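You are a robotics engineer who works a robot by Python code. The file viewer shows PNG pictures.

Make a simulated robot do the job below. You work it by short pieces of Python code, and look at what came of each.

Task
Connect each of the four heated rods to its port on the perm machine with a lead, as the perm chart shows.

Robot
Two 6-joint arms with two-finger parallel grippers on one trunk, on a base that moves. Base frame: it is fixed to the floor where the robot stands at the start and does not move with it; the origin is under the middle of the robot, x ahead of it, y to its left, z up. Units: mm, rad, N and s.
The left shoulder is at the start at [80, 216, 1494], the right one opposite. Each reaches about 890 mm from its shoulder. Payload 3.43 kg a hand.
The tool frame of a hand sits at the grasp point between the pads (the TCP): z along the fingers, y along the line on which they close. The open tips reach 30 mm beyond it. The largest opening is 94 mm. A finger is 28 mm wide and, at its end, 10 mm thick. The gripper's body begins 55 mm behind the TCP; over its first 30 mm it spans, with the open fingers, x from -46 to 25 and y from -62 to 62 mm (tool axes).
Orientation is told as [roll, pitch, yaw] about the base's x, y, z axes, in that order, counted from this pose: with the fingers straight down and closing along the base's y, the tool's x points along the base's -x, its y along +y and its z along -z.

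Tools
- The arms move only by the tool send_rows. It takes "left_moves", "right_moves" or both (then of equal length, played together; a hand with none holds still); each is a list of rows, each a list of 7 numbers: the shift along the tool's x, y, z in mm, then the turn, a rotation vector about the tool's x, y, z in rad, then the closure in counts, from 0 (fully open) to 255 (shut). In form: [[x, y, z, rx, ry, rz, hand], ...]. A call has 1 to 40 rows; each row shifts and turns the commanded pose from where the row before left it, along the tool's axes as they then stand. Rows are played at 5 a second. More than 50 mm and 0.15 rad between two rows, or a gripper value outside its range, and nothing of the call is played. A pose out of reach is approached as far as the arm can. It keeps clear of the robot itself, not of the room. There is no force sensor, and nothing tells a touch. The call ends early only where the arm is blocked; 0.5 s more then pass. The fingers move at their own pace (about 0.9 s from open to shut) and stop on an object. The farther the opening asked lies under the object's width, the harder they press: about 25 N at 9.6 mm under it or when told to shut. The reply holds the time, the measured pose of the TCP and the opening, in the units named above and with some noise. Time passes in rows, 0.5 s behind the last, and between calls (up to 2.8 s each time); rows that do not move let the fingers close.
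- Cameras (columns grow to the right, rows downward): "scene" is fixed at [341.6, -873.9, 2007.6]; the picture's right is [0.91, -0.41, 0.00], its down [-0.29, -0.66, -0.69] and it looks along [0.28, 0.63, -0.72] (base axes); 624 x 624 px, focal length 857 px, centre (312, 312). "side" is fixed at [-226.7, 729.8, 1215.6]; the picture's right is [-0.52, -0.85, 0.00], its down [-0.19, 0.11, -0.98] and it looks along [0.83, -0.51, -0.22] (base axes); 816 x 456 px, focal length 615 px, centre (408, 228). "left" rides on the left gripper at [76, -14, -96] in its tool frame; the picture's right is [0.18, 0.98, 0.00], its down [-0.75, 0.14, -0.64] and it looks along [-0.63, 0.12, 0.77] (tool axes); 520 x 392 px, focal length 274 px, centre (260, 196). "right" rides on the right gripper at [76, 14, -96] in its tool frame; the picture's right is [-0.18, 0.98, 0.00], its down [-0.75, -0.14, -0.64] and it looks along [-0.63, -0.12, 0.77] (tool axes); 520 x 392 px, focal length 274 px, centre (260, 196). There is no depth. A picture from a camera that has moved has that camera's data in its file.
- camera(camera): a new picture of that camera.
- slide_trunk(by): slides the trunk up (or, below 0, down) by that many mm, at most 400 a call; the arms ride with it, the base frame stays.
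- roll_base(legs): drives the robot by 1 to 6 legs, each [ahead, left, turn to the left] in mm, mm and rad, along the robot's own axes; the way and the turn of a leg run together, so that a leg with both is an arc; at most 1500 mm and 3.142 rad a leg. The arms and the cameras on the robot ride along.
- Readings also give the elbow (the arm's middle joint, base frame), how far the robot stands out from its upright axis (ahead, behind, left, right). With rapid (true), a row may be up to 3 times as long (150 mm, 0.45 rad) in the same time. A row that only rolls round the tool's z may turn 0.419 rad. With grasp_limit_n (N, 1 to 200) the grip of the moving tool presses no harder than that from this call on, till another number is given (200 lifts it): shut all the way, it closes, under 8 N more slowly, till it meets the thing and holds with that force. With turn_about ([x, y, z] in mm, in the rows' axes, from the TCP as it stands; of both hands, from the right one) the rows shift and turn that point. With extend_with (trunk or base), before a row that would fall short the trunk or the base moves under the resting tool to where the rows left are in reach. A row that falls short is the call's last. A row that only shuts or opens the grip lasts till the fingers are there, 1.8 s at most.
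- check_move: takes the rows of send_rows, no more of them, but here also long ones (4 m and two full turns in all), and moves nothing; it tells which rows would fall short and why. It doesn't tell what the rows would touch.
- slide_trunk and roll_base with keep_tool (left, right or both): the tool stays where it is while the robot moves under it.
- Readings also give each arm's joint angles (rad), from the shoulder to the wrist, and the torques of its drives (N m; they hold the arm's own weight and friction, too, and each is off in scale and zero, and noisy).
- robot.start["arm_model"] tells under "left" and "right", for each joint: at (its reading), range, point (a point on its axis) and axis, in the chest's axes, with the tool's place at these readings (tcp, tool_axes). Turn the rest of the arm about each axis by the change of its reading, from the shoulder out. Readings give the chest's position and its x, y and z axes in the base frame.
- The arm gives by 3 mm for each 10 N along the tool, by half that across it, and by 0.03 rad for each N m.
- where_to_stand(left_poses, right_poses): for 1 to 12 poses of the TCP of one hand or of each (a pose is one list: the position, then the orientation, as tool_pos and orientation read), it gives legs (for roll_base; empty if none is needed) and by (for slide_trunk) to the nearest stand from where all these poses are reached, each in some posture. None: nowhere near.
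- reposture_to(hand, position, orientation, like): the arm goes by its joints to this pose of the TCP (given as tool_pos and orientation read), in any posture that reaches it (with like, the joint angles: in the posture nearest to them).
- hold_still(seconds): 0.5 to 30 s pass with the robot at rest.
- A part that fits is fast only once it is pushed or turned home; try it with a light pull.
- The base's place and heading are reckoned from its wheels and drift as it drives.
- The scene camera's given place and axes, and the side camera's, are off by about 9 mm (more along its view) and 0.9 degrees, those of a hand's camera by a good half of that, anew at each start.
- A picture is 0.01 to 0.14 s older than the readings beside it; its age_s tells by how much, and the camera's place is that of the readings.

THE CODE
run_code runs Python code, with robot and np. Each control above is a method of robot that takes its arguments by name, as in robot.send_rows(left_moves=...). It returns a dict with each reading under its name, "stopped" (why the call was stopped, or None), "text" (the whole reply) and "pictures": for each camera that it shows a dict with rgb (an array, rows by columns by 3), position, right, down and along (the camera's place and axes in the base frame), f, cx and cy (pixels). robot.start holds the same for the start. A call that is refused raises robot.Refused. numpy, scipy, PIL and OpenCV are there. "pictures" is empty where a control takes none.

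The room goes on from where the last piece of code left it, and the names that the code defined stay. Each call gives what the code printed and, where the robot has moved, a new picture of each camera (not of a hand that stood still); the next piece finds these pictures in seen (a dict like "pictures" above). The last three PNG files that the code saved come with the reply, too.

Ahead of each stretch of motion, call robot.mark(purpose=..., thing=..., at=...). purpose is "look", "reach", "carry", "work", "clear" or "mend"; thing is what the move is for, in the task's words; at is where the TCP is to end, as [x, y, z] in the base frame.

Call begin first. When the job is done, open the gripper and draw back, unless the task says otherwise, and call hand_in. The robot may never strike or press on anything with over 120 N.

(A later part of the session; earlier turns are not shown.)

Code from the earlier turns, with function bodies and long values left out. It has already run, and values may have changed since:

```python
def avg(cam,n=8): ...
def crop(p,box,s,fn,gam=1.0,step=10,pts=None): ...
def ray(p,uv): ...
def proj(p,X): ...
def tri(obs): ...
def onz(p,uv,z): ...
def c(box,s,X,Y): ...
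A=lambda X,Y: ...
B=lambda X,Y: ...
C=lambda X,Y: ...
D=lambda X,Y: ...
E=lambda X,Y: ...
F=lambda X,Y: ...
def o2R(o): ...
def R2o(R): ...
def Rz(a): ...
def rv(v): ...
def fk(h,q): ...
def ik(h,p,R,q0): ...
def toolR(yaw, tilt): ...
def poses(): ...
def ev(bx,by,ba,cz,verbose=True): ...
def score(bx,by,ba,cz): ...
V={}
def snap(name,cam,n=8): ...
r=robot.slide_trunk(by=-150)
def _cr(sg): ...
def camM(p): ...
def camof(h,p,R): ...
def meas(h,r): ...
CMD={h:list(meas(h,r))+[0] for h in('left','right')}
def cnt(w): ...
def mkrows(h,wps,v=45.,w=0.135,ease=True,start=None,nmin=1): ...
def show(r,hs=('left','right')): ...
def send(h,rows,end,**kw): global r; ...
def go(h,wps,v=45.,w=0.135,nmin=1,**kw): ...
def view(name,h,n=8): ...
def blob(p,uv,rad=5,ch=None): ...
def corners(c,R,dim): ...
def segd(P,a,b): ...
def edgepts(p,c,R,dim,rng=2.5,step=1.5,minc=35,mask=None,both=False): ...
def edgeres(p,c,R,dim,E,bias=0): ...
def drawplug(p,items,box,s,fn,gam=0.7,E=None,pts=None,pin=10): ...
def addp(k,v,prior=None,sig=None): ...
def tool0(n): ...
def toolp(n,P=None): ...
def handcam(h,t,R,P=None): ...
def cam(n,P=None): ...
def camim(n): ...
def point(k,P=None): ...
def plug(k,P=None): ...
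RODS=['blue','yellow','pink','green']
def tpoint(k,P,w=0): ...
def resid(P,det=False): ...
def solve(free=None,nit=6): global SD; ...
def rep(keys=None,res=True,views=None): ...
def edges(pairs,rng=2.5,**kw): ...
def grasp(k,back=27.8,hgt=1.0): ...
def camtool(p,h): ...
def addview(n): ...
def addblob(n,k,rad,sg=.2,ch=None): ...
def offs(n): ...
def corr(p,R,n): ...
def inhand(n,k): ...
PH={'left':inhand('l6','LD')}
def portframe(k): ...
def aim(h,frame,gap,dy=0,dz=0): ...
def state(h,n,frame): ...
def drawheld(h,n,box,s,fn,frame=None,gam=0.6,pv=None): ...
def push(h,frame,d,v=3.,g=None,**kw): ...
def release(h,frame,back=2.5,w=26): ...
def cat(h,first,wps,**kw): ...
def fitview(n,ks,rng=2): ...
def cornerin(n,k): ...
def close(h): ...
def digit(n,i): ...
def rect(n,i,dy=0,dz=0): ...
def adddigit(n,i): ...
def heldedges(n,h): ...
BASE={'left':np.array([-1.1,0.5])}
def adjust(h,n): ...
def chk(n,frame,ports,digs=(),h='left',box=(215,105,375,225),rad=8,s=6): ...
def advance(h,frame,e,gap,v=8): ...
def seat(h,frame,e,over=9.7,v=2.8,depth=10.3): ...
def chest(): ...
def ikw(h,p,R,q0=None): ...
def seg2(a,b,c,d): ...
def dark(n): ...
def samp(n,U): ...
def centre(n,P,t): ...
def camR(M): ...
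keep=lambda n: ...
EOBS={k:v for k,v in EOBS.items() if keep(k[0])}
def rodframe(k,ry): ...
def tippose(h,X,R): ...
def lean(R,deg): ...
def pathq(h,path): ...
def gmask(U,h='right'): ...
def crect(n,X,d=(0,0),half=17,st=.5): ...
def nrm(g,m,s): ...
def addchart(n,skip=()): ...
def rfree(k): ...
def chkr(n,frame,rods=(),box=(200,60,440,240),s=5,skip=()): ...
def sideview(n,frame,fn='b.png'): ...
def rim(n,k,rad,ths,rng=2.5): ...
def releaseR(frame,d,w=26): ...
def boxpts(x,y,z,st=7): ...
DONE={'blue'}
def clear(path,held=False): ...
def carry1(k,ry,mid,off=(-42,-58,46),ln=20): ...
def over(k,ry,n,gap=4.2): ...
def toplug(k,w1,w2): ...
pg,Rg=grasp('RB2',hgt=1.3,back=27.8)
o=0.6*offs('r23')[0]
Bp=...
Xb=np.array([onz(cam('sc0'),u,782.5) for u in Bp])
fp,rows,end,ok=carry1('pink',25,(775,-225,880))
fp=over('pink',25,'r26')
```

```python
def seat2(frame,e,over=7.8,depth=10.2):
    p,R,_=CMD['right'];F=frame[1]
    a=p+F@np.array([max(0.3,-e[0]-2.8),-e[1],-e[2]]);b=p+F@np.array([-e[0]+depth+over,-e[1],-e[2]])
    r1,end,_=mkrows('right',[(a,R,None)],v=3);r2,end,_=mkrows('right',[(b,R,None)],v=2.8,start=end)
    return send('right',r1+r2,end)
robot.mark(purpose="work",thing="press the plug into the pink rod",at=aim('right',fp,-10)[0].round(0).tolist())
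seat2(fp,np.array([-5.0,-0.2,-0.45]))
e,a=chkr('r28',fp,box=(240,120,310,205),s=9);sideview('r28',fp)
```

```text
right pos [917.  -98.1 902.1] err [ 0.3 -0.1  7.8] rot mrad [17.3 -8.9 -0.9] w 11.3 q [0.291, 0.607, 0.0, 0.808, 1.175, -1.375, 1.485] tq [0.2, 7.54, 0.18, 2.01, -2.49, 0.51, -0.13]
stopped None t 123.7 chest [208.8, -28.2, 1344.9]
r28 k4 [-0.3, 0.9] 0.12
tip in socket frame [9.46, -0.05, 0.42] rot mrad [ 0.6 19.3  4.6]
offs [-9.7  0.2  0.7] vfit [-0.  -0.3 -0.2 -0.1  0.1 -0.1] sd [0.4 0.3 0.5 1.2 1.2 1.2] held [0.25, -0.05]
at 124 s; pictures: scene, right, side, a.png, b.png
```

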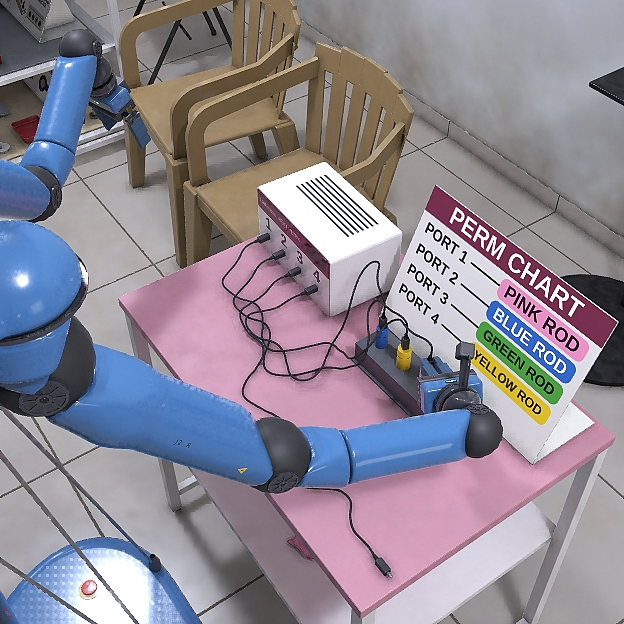

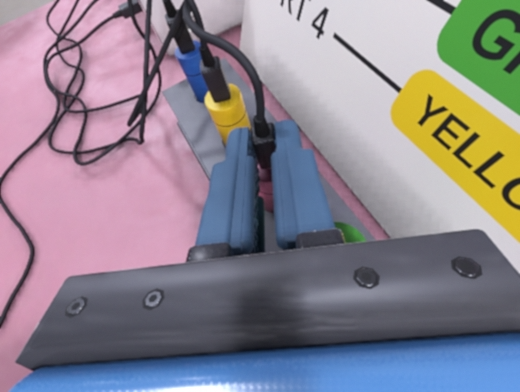

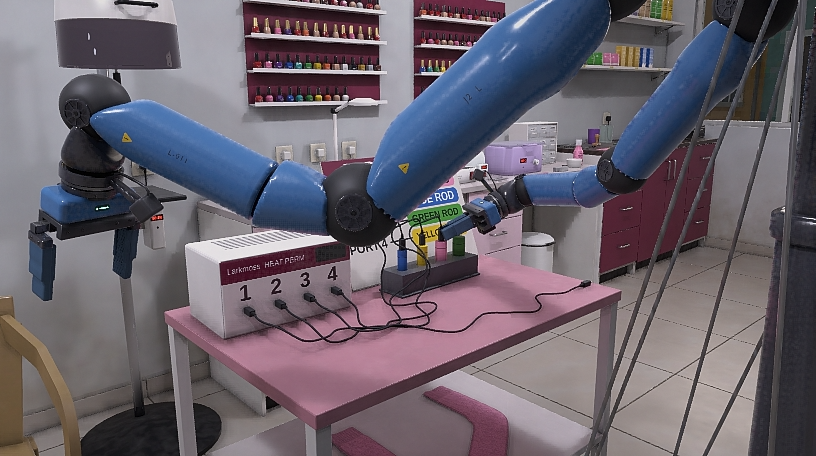

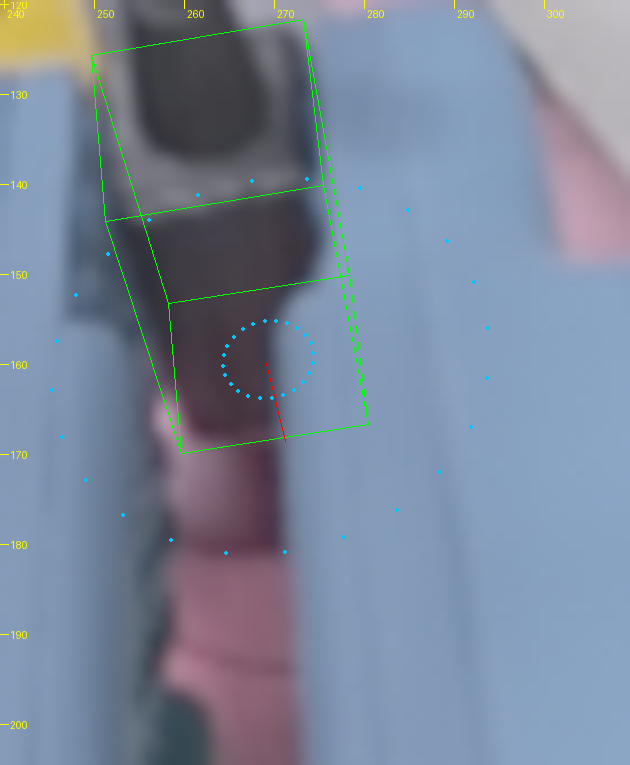

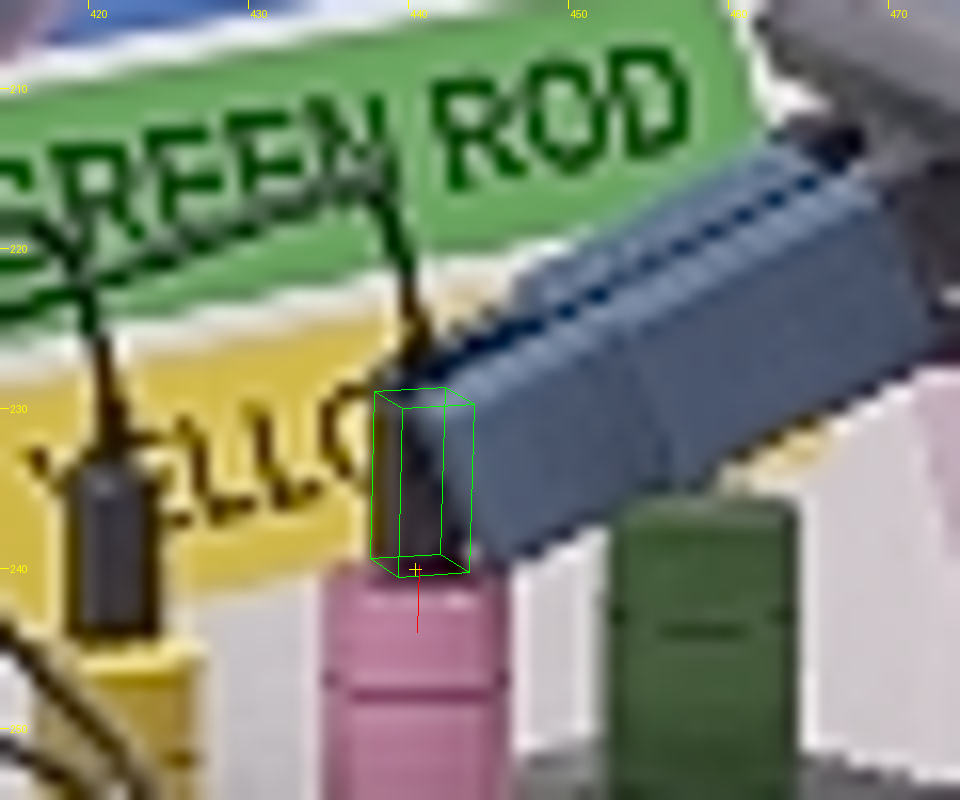

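```python
robot.mark(purpose="work",thing="light pull on the plug in the pink rod",at=aim('right',fp,-10)[0].round(0).tolist())
push('right',fp,[-10.6,0,0],v=3)
e,a=chkr('r29',fp,box=(240,120,310,205),s=9);sideview('r29',fp)
```

```text
right pos [917.1 -97.9 904.2] err [ 0.4  0.1 -0.7] rot mrad [ 0.9 -0.2 -2.9] w 11.3 q [0.29, 0.585, 0.0, 0.873, 1.15, -1.388, 1.531] tq [-0.22, 13.07, 1.03, 8.42, 1.84, -0.04, 0.06]
stopped None t 125.1 chest [212.1, -29.3, 1345.0]
r29 k4 [0.2, 0.3] 0.13
tip in socket frame [9.04, -0.08, 0.36] rot mrad [ 3.1 -0.3  0.8]
offs [-0.1  0.3 -0.1] vfit [ 0.1  0.2  0.2  0.  -0.1  0.1] sd [0.4 0.3 0.5 1.2 1.2 1.2] held [0.2, 0.0]
at 125 s; pictures: scene, side, a.png, b.png
```

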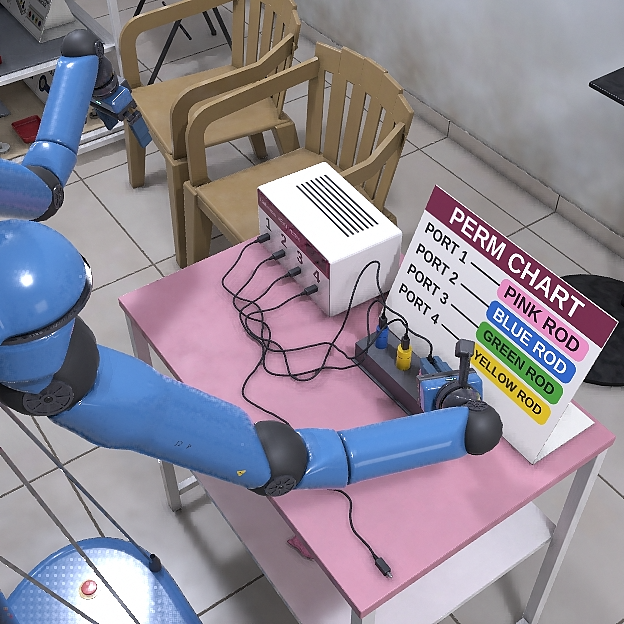

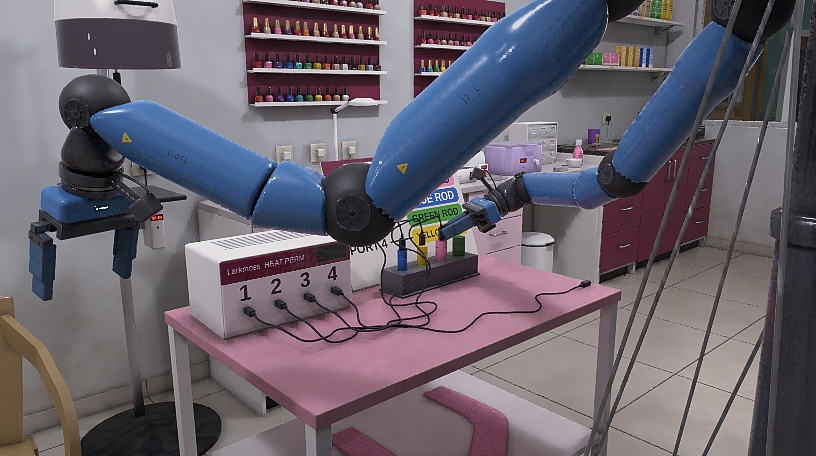

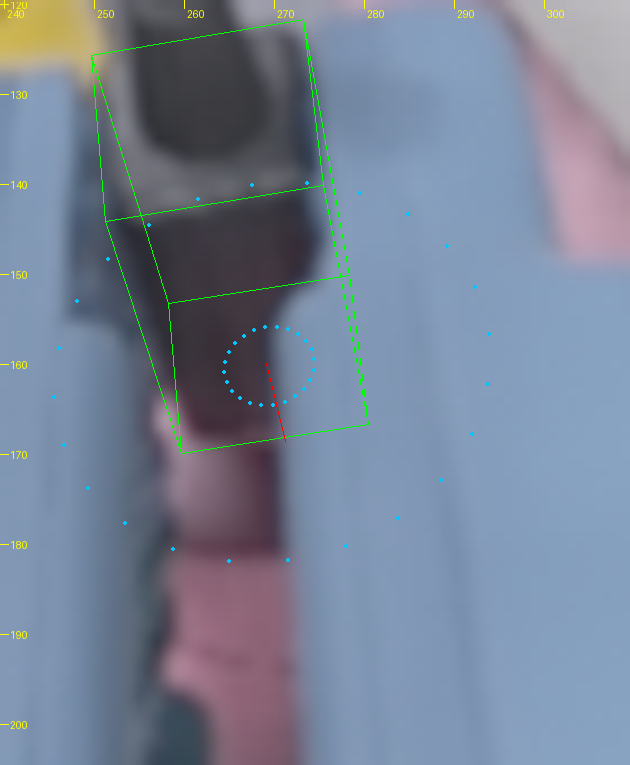

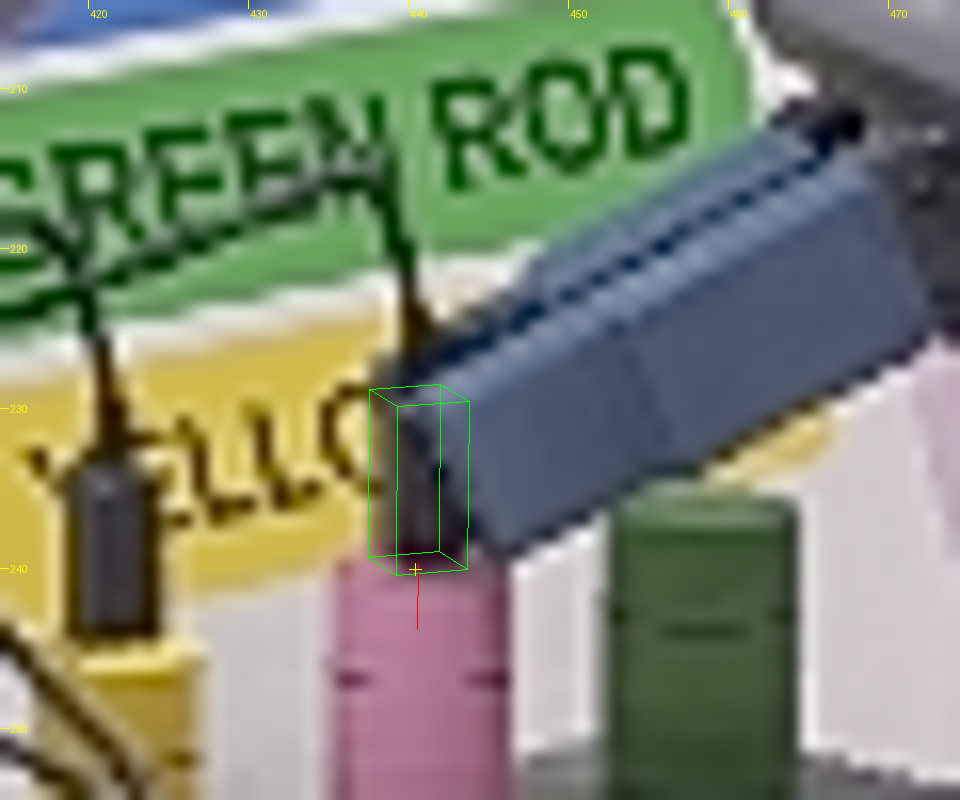

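```python
robot.mark(purpose="clear",thing="plug in the pink rod",at=(CMD['right'][0]-CMD['right'][1][:,2]*45).round(0).tolist())
f=releaseR(fp,[1.9,0,-0.1]);p,R,_=f[1]
rows,end=cat('right',f,[(p-R[:,2]*45+[0,0,5],R,None)],v=20)
send('right',rows,end);view('r30','right');addview('r30');addchart('r30');solve(lambda k:k=='v_r30');DONE.add('pink')
crop(V['r30'],(170,20,370,200),6,'a.png',0.7,pts=[proj(cam('r30'),point(k))-0.5 for k in RODS])
snap('sd30','side',8);crop(V['sd30'],(370,205,610,310),6,'b.png',0.7,pts=[proj(cam('sd0'),plug(k)[0])-0.5 for k in('RA',)])
pg,rows,end,ok=toplug('RA',(np.array([845,-200,945.]),lean(toolR(np.radians(-97),np.radians(-46)),7),None),(np.array([752,-268,905.]),lean(toolR(np.radians(-87),np.radians(-5)),19),None))
```

```text
right pos [ 907.3 -135.5  928.1] err [0.6 2.  1.1] rot mrad [ 0.   0.4 -3. ] w 26.3 q [0.363, 0.553, 0.0, 1.002, 1.138, -1.494, 1.59] tq [0.0, 13.34, 0.76, 8.07, 1.78, -0.15, 0.0]
stopped None t 127.3 chest [211.9, -29.3, 1345.1]
r30 k4 [-1.4, 0.4] 0.14; k5 [-1.3, 0.4] 0.10
rods/holder/chart/table 29/75/112/124 49/83/141/129 75/91/165/130 95/101/184/127 111/112/200/121 127/123/215/113 143/131/228/103 158/140/239/94 173/150/249/86 189/162/260/80 204/176/272/72 209/190/282/63 208/195/287/52 205/184/284/35 202/179/280/22
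1.11/-1.55 1.28/-1.66 1.41/-1.75 1.54/-1.81 1.65/-1.83 1.74/-1.84 1.82/-1.83 1.90/-1.80 1.96/-1.76 1.98/-1.77 2.00/-1.79 2.00/-1.79 1.96/-1.79 1.87/-1.77 1.80/-1.74
15 every row is in reach
at 127 s; pictures: scene, right, side, a.png, b.png
```

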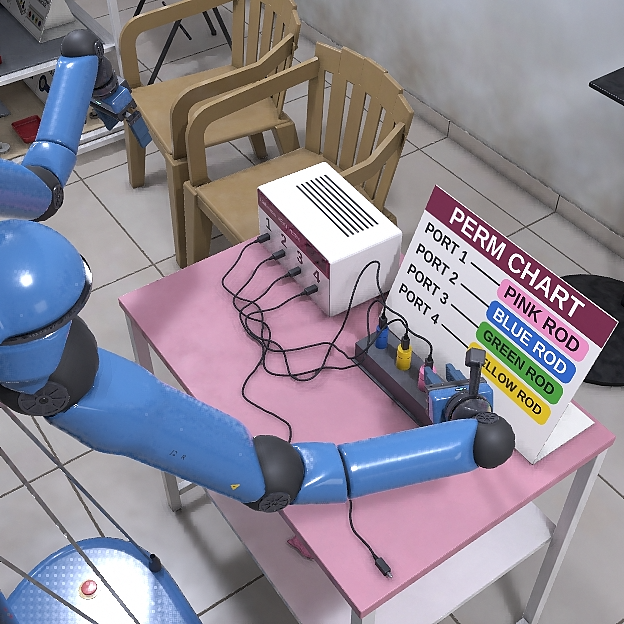

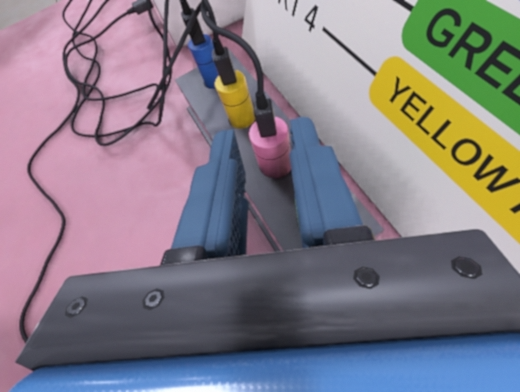

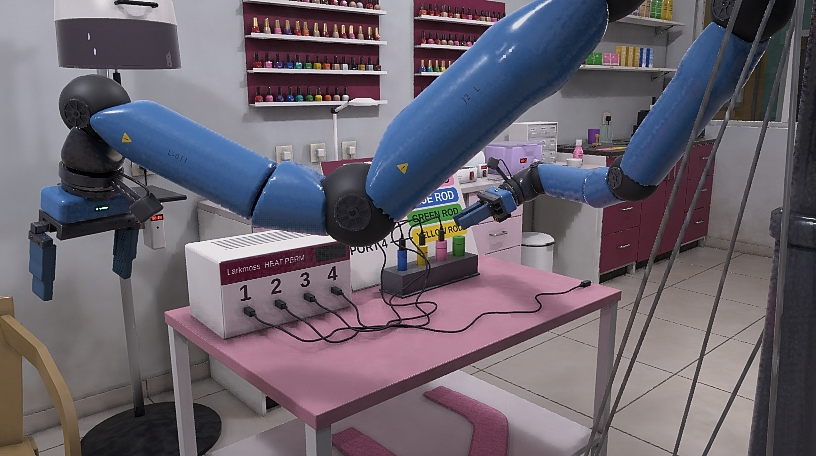

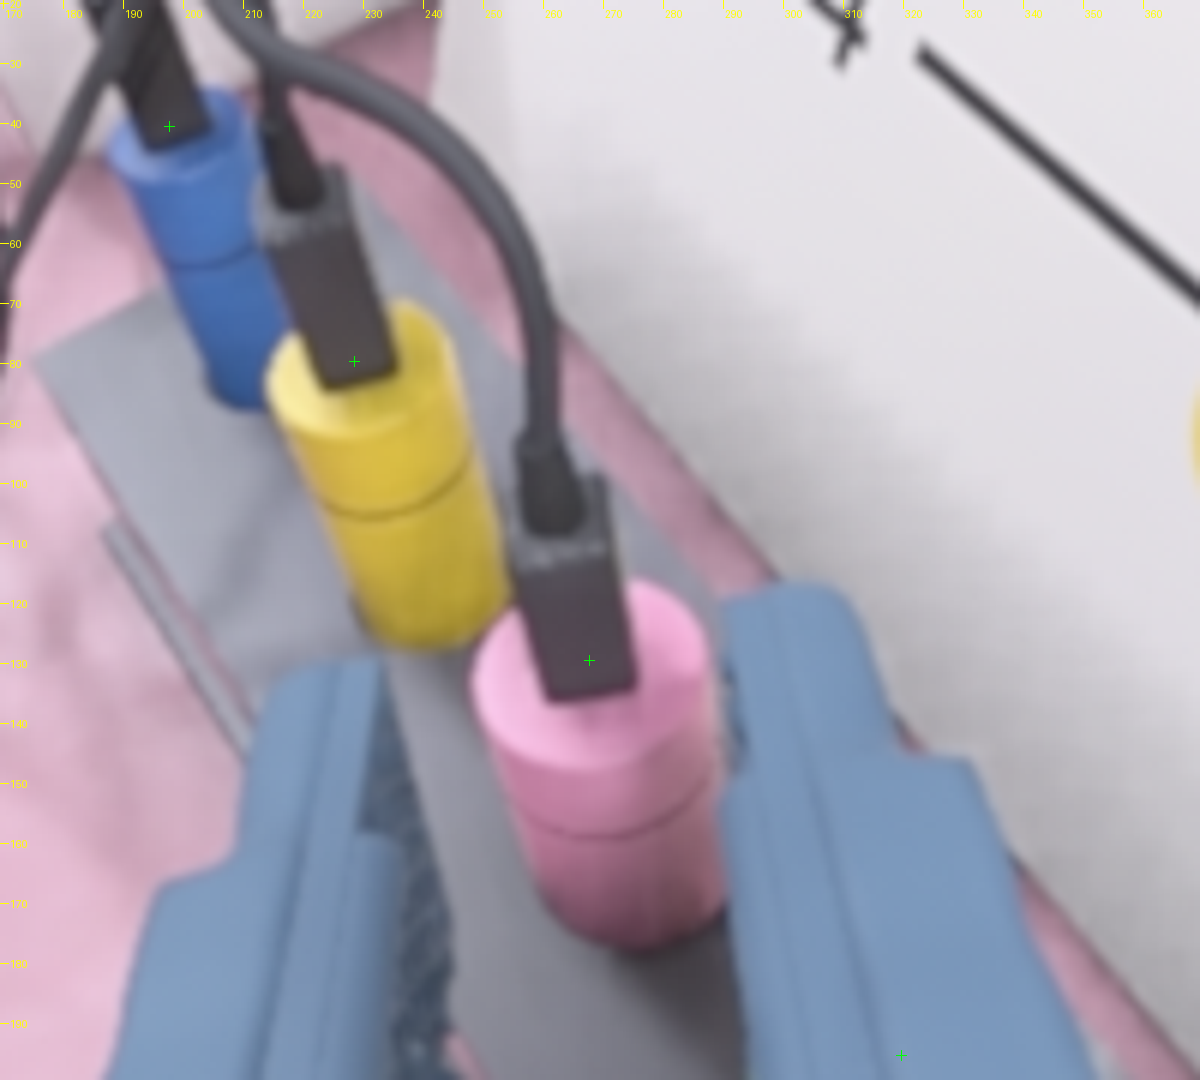

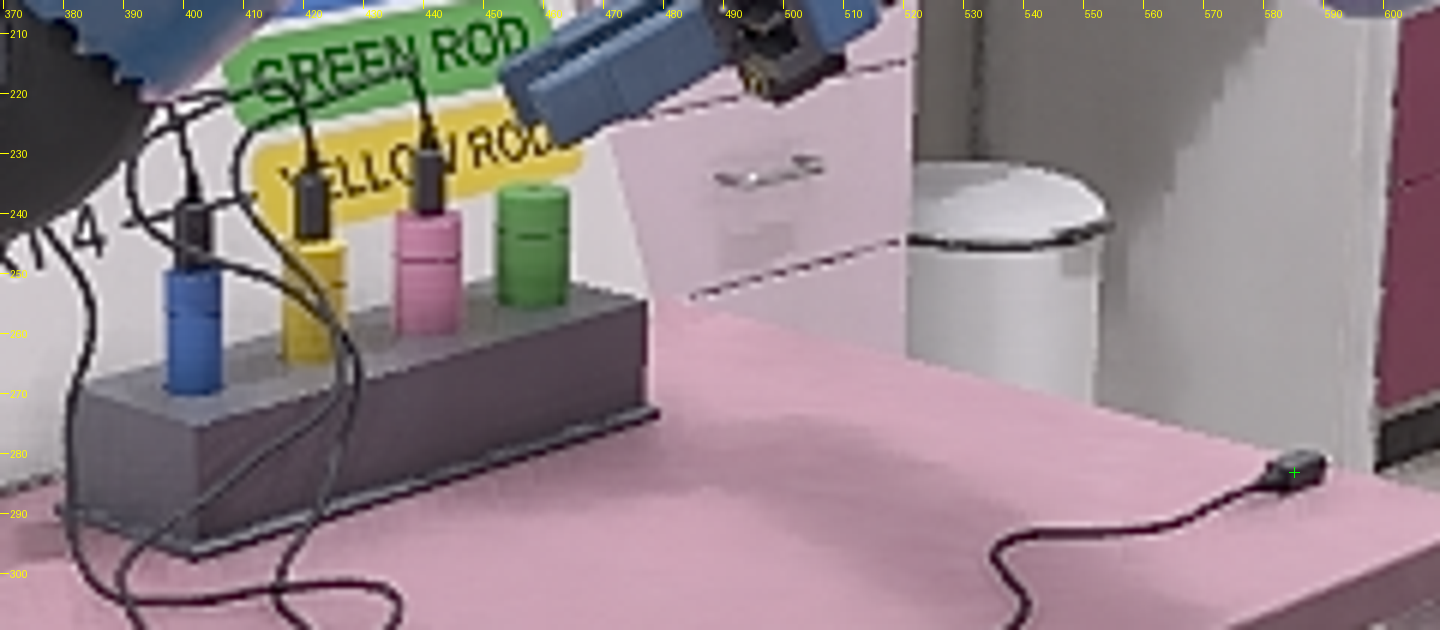

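```python
assert ok
robot.mark(purpose="reach",thing="right plug of port 3's lead",at=pg.round(0).tolist())
send('right',rows,end);view('r31','right');addview('r31')
drawplug(camim('r31'),[plug(k) for k in('RA',)],(180,50,340,190),6,'a.png')
```

```text
right pos [ 700.5 -297.7  837.3] err [-0.3 -0.1  0.4] rot mrad [-1.4  4.4  4. ] w 26.3 q [0.154, 0.009, 0.0, 1.805, -0.442, -1.745, 1.358] tq [0.36, 6.17, 0.47, 9.1, -0.26, -0.05, -0.04]
stopped None t 130.7 chest [212.1, -29.4, 1345.1]
at 131 s; pictures: scene, right, side, a.png
```

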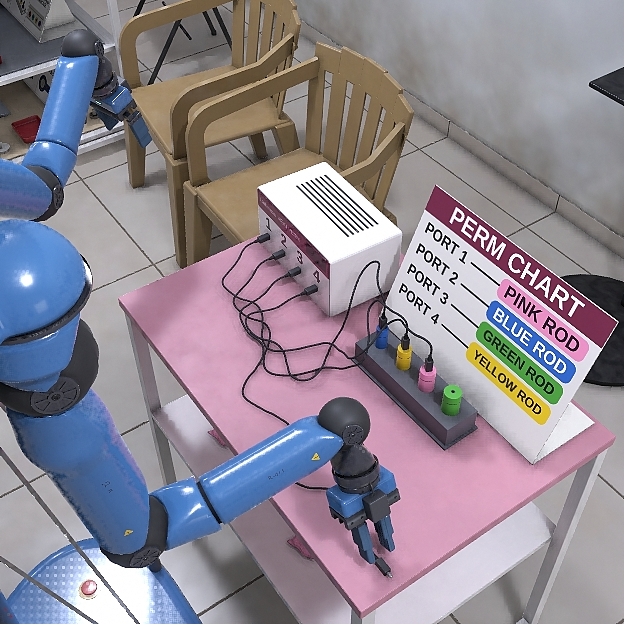

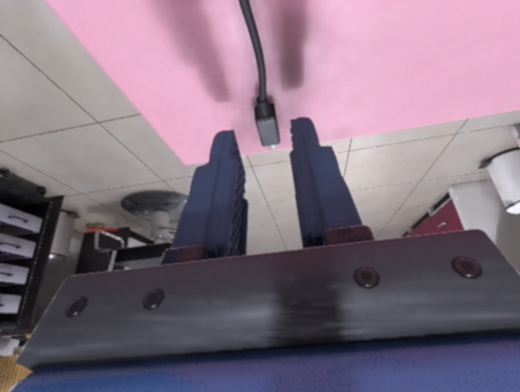

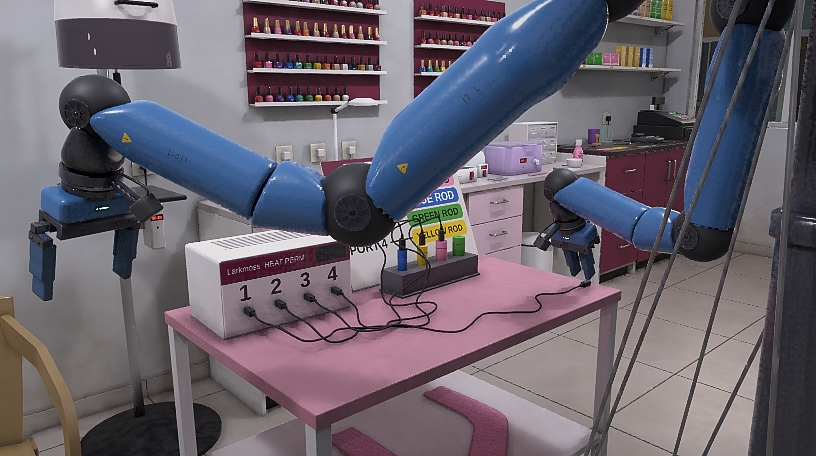

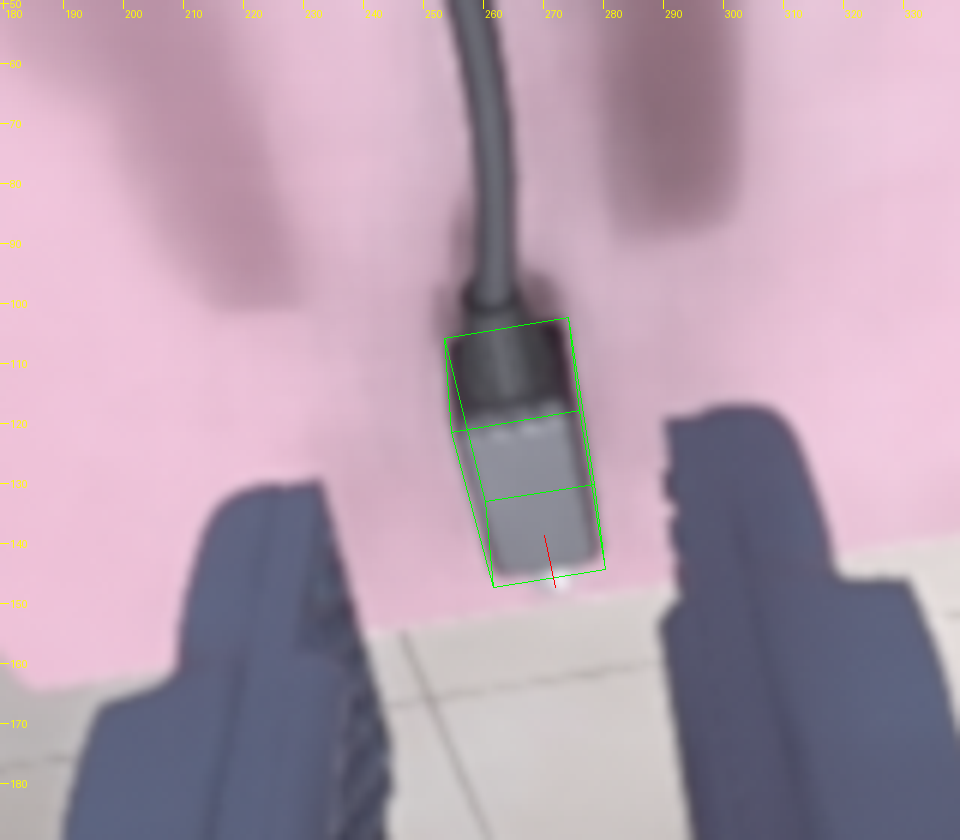

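```python
fitview('r31',['RA']);cornerin('r31','RA')
pg,Rg=grasp('RA',hgt=1.3,back=28.2); o=0.6*offs('r31')[0]
print(pg,o,CMD['right'][0] if isinstance(CMD['right'],(tuple,list)) else CMD['right'])
```

```text
v_r31 [0.21, -0.14, 0.29, -0.07, -0.08, -0.22] +- [0.09, 0.43, 0.34, 1.19, 1.19, 1.18]
pl_RA [705.3, -322.59, -1412.92] +- [0.03, 0.07, 3.69]
r31 RAe 0.14(52)
corner in plug frame [-25.4  -1.2  18.1] offs [-0.5 -0.1  0.7]
[ 702.9 -307.2  815.3] [-0.3 -0.   0.4] [ 700.8 -297.6  836.9]
at 131 s; pictures: none, as the robot has not moved
```

```python
go('right',[(pg-o,Rg,None)],v=12); view('r32','right');addview('r32'); fitview('r32',['RA'],3);cornerin('r32','RA')
```

```text
right pos [ 702.3 -307.1  816.2] err [-0.8  0.1  1.3] rot mrad [ 1.6  4.8 -1.2] w 26.3 q [0.183, 0.012, 0.0, 1.733, -0.433, -1.672, 1.361] tq [0.38, 6.65, 0.11, 8.62, -0.32, 0.06, 0.03]
stopped None t 131.8 chest [211.9, -29.3, 1345.1]
v_r32 [0.46, 0.09, -0.24, 0.1, -0.17, -0.22] +- [0.07, 0.41, 0.29, 1.2, 1.19, 1.18]
pl_RA [705.3, -322.59, -1410.53] +- [0.03, 0.07, 2.93]
r32 RAe 0.18(57)
corner in plug frame [-15.8   0.4  -3.3] offs [0.1 0.2 1.4]
at 132 s; pictures: scene, right, side
```

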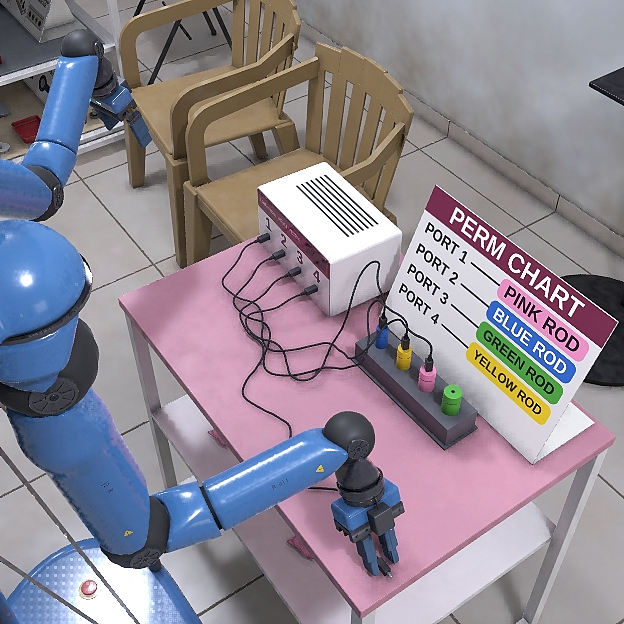

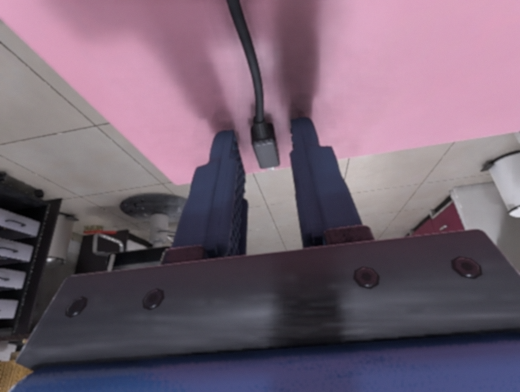

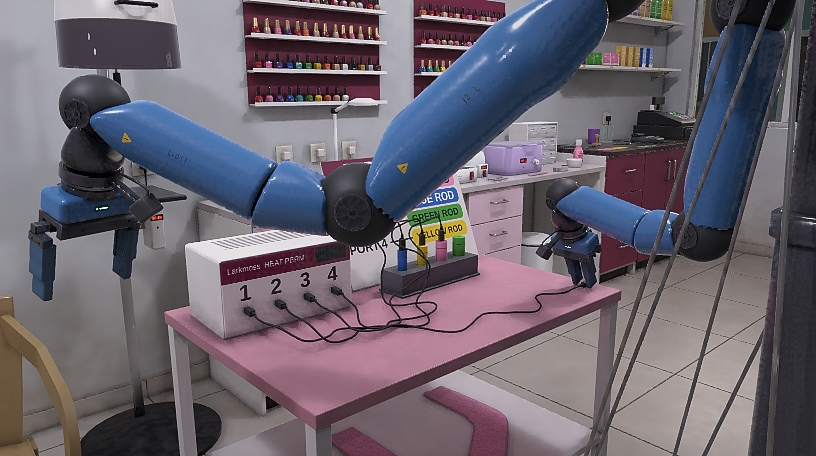

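```python
close('right');view('r33','right');addview('r33'); PH['right']=inhand('r32','RA');BASE['right']=heldedges('r32','right');adjust('right','r33')
fg,rows,end,ok=carry1('green',30,(765,-285,880))
print(ok,len(rows))
```

```text
right pos [ 702.4 -307.   815.8] err [-0.7  0.2  0.9] rot mrad [-2.8  0.5  0.5] w 11.2 q [0.182, 0.009, 0.0, 1.735, -0.435, -1.665, 1.365] tq [0.05, 7.05, 0.58, 8.46, -0.38, -0.06, 0.1]
stopped None t 132.8 chest [211.8, -29.3, 1345.1]
in-hand shift up, pitch [0.35, 10.87] [0.15, -0.10000000000000003]
rods/holder/chart/table 203/179/277/18 208/187/284/39 211/196/286/53 215/200/286/64 212/193/283/73 210/186/279/80 203/178/273/87 192/172/267/93 183/166/261/99 172/159/253/105 160/152/242/111 147/143/230/117 133/129/216/122 119/116/200/128 102/104/183/134 81/97/164/139 72/96/154/141
1.79/-1.72 1.87/-1.77 1.93/-1.80 1.97/-1.83 2.00/-1.84 2.01/-1.85 2.01/-1.84 1.99/-1.82 1.97/-1.80 1.92/-1.82 1.85/-1.82 1.78/-1.81 1.70/-1.78 1.60/-1.74 1.50/-1.70 1.39/-1.64 1.32/-1.61
[[212.0, 30.0], [242.0, 57.0], [278.0, 89.0], [322.0, 129.0]]
17 every row is in reach
True 17
at 133 s; pictures: scene, right, side
```

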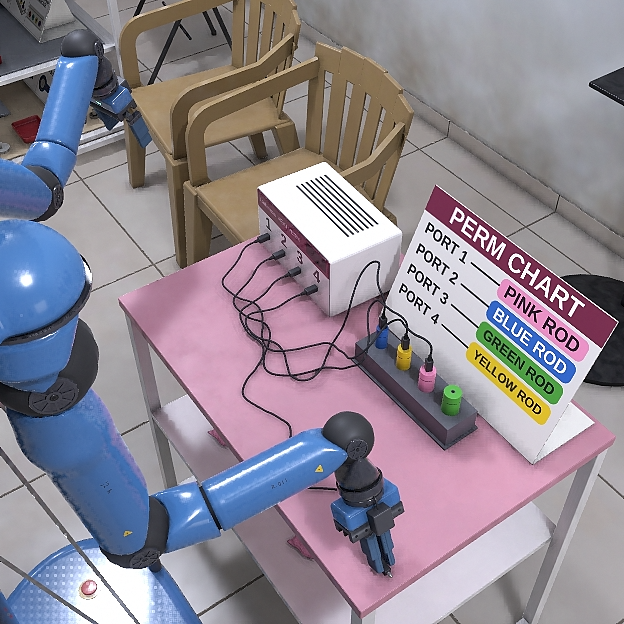

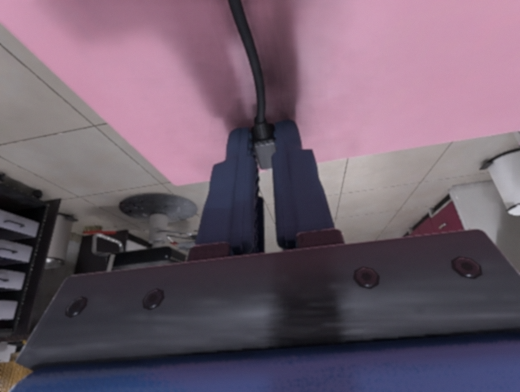

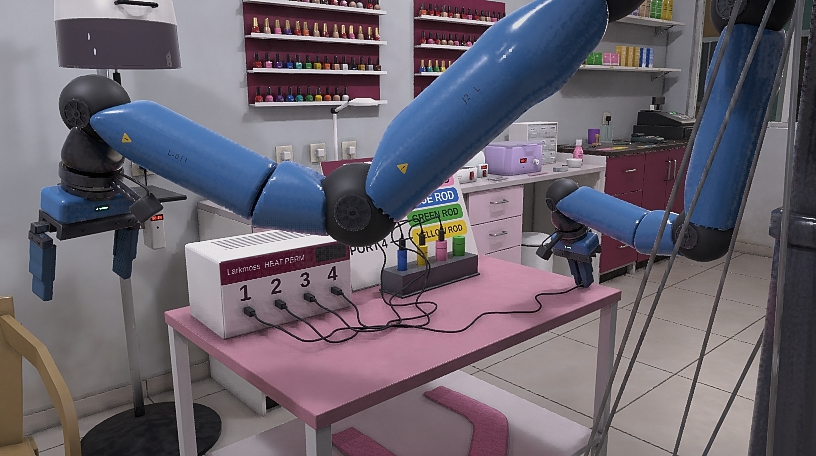

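```python
import inspect
crop(V['r32'],(225,95,305,185),10,'a.png',0.6);crop(V['r33'],(225,95,305,185),10,'b.png',0.6)
```

```text
at 133 s; pictures: a.png, b.png
```

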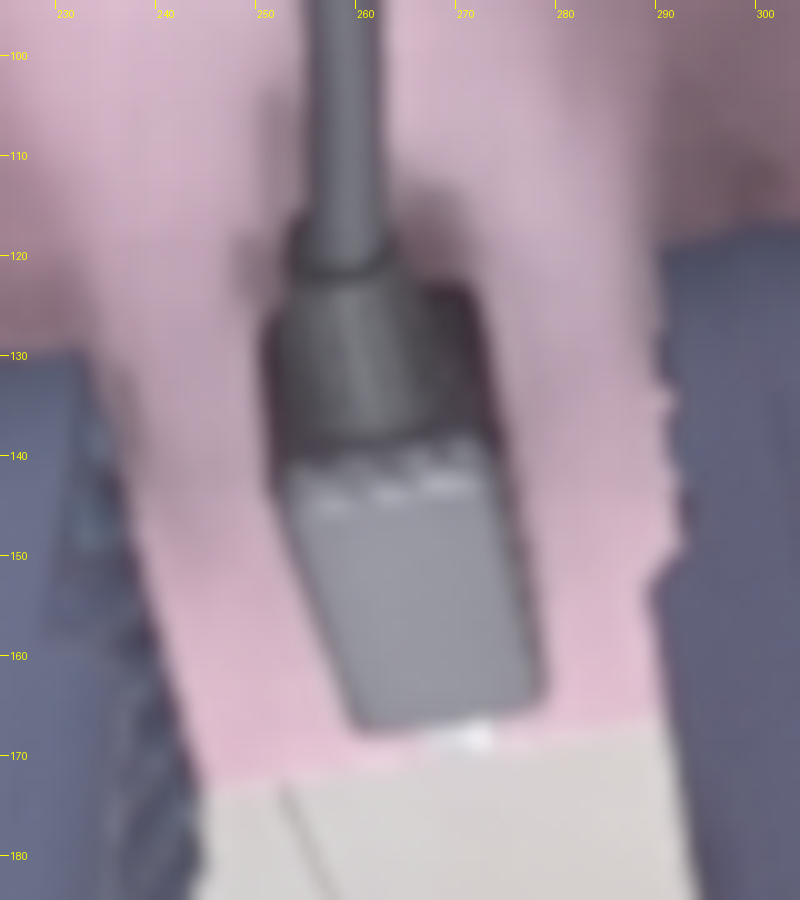

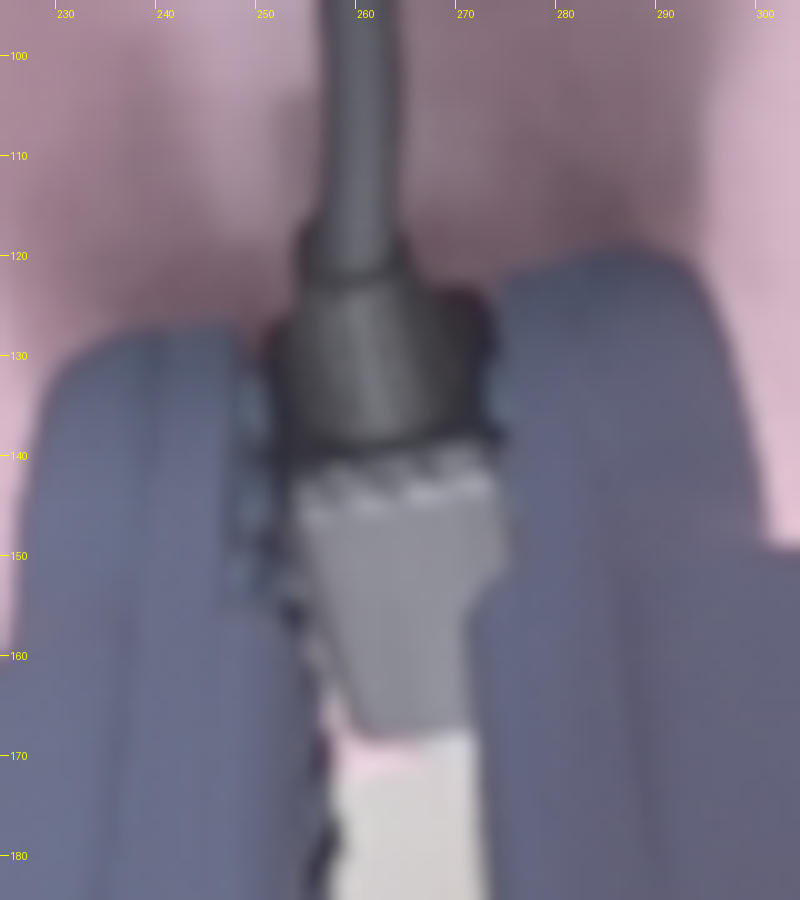

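```python
robot.mark(purpose="carry",thing="right plug of port 3's lead to the green rod",at=aim('right',fg,-10)[0].round(0).tolist())
send('right',rows,end);view('r34','right');addview('r34')
addblob('r34','green',6.5,.15);addchart('r34');solve(rfree)
PH['right']=inhand('r32','RA');BASE['right']=heldedges('r32','right');adjust('right','r33')
print(heldedges('r34','right')-BASE['right'])
BASE['right']=heldedges('r34','right')
print(point('green'),offs('r34'))
crop(V['r34'],(225,60,400,200),5,'a.png',0.6)
```

```text
right pos [ 868.8 -199.   960.4] err [ 0.5  0.6 -0.1] rot mrad [-2.7  1.8 -2.8] w 11.2 q [0.497, 0.417, 0.0, 1.318, 1.147, -1.611, 1.733] tq [0.37, 11.53, 1.1, 8.87, 1.52, 0.07, 0.04]
stopped None t 136.6 chest [212.0, -29.3, 1345.1]
r34 green pred [320.8 130. ] seen [321.  129.1]
r34 k4 [-0.1, 1.4] 0.16; k5 [-0.1, 1.4] 0.10; k6 [-0.0, 1.5] 0.10; k7 [0.1, 1.4] 0.14
in-hand shift up, pitch [0.35, 10.87] [0.15, -0.10000000000000003]
[-0.2 -0.3]
[ 936.7 -130.4  876.6] (array([ 0.7, -0. ,  0.2]), array([[ 1.,  0.,  0.],
       [-0.,  1.,  0.],
       [-0., -0.,  1.]]))
at 137 s; pictures: scene, right, side, a.png
```

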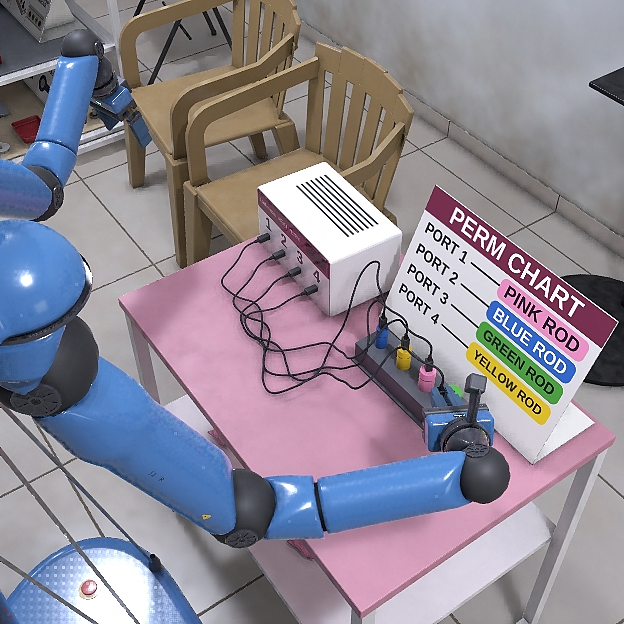

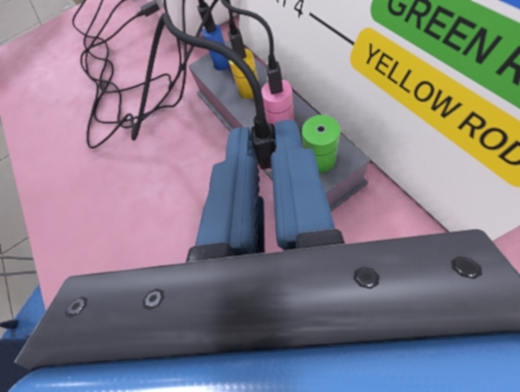

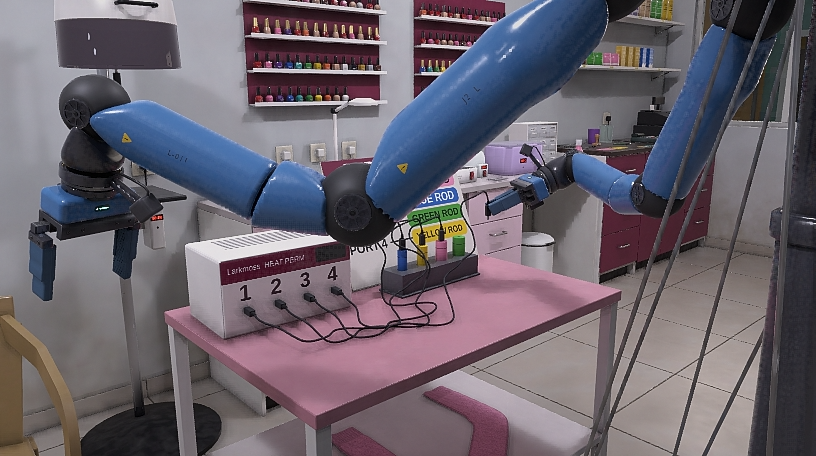

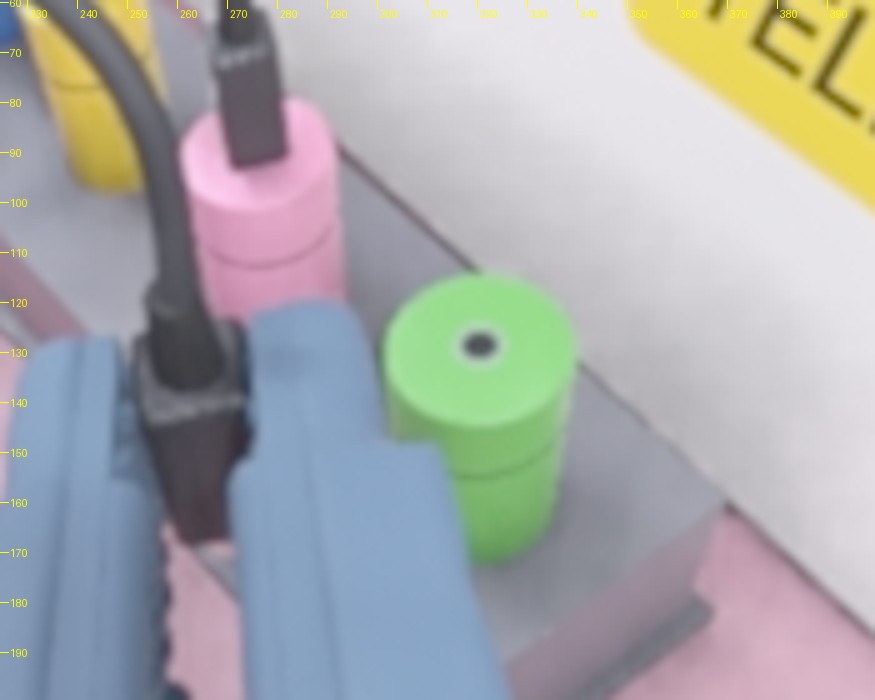

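```python
fg=over('green',30,'r34')
e,a=chkr('r35',fg,box=(240,135,310,205),s=12);sideview('r35',fg);print(e,a)
```

```text
rods/holder/chart/table 65/93/147/141 52/88/132/138 41/83/118/133 31/77/105/126 23/69/94/119 11/57/82/107 4/50/79/99
right pos [ 925.8 -158.1  917.9] err [-0.5  0.3 -0.8] rot mrad [-2.2  0.3 -1.5] w 11.2 q [0.393, 0.588, 0.0, 0.911, 1.15, -1.421, 1.559] tq [0.59, 13.62, 0.17, 8.82, 1.51, -0.05, 0.15]
stopped None t 138.5 chest [211.8, -29.4, 1345.1]
r35 k4 [-1.0, 0.1] 0.15; k5 [-0.9, 0.1] 0.11; k6 [-0.7, 0.1] 0.08
tip in socket frame [-5.09, -0.36, -0.0] rot mrad [ 1.5 -2.2  0.5]
offs [-1.   0.3 -0.3] vfit [ 0.6 -0.5  0.2 -0.1 -0.2 -0.2] sd [0.3 0.3 0.4 1.2 1.2 1.1] held [-0.05, 0.15]
[-5.1 -0.4 -0. ] [ 1.5 -2.2  0.5]
at 138 s; pictures: scene, right, side, a.png, b.png
```

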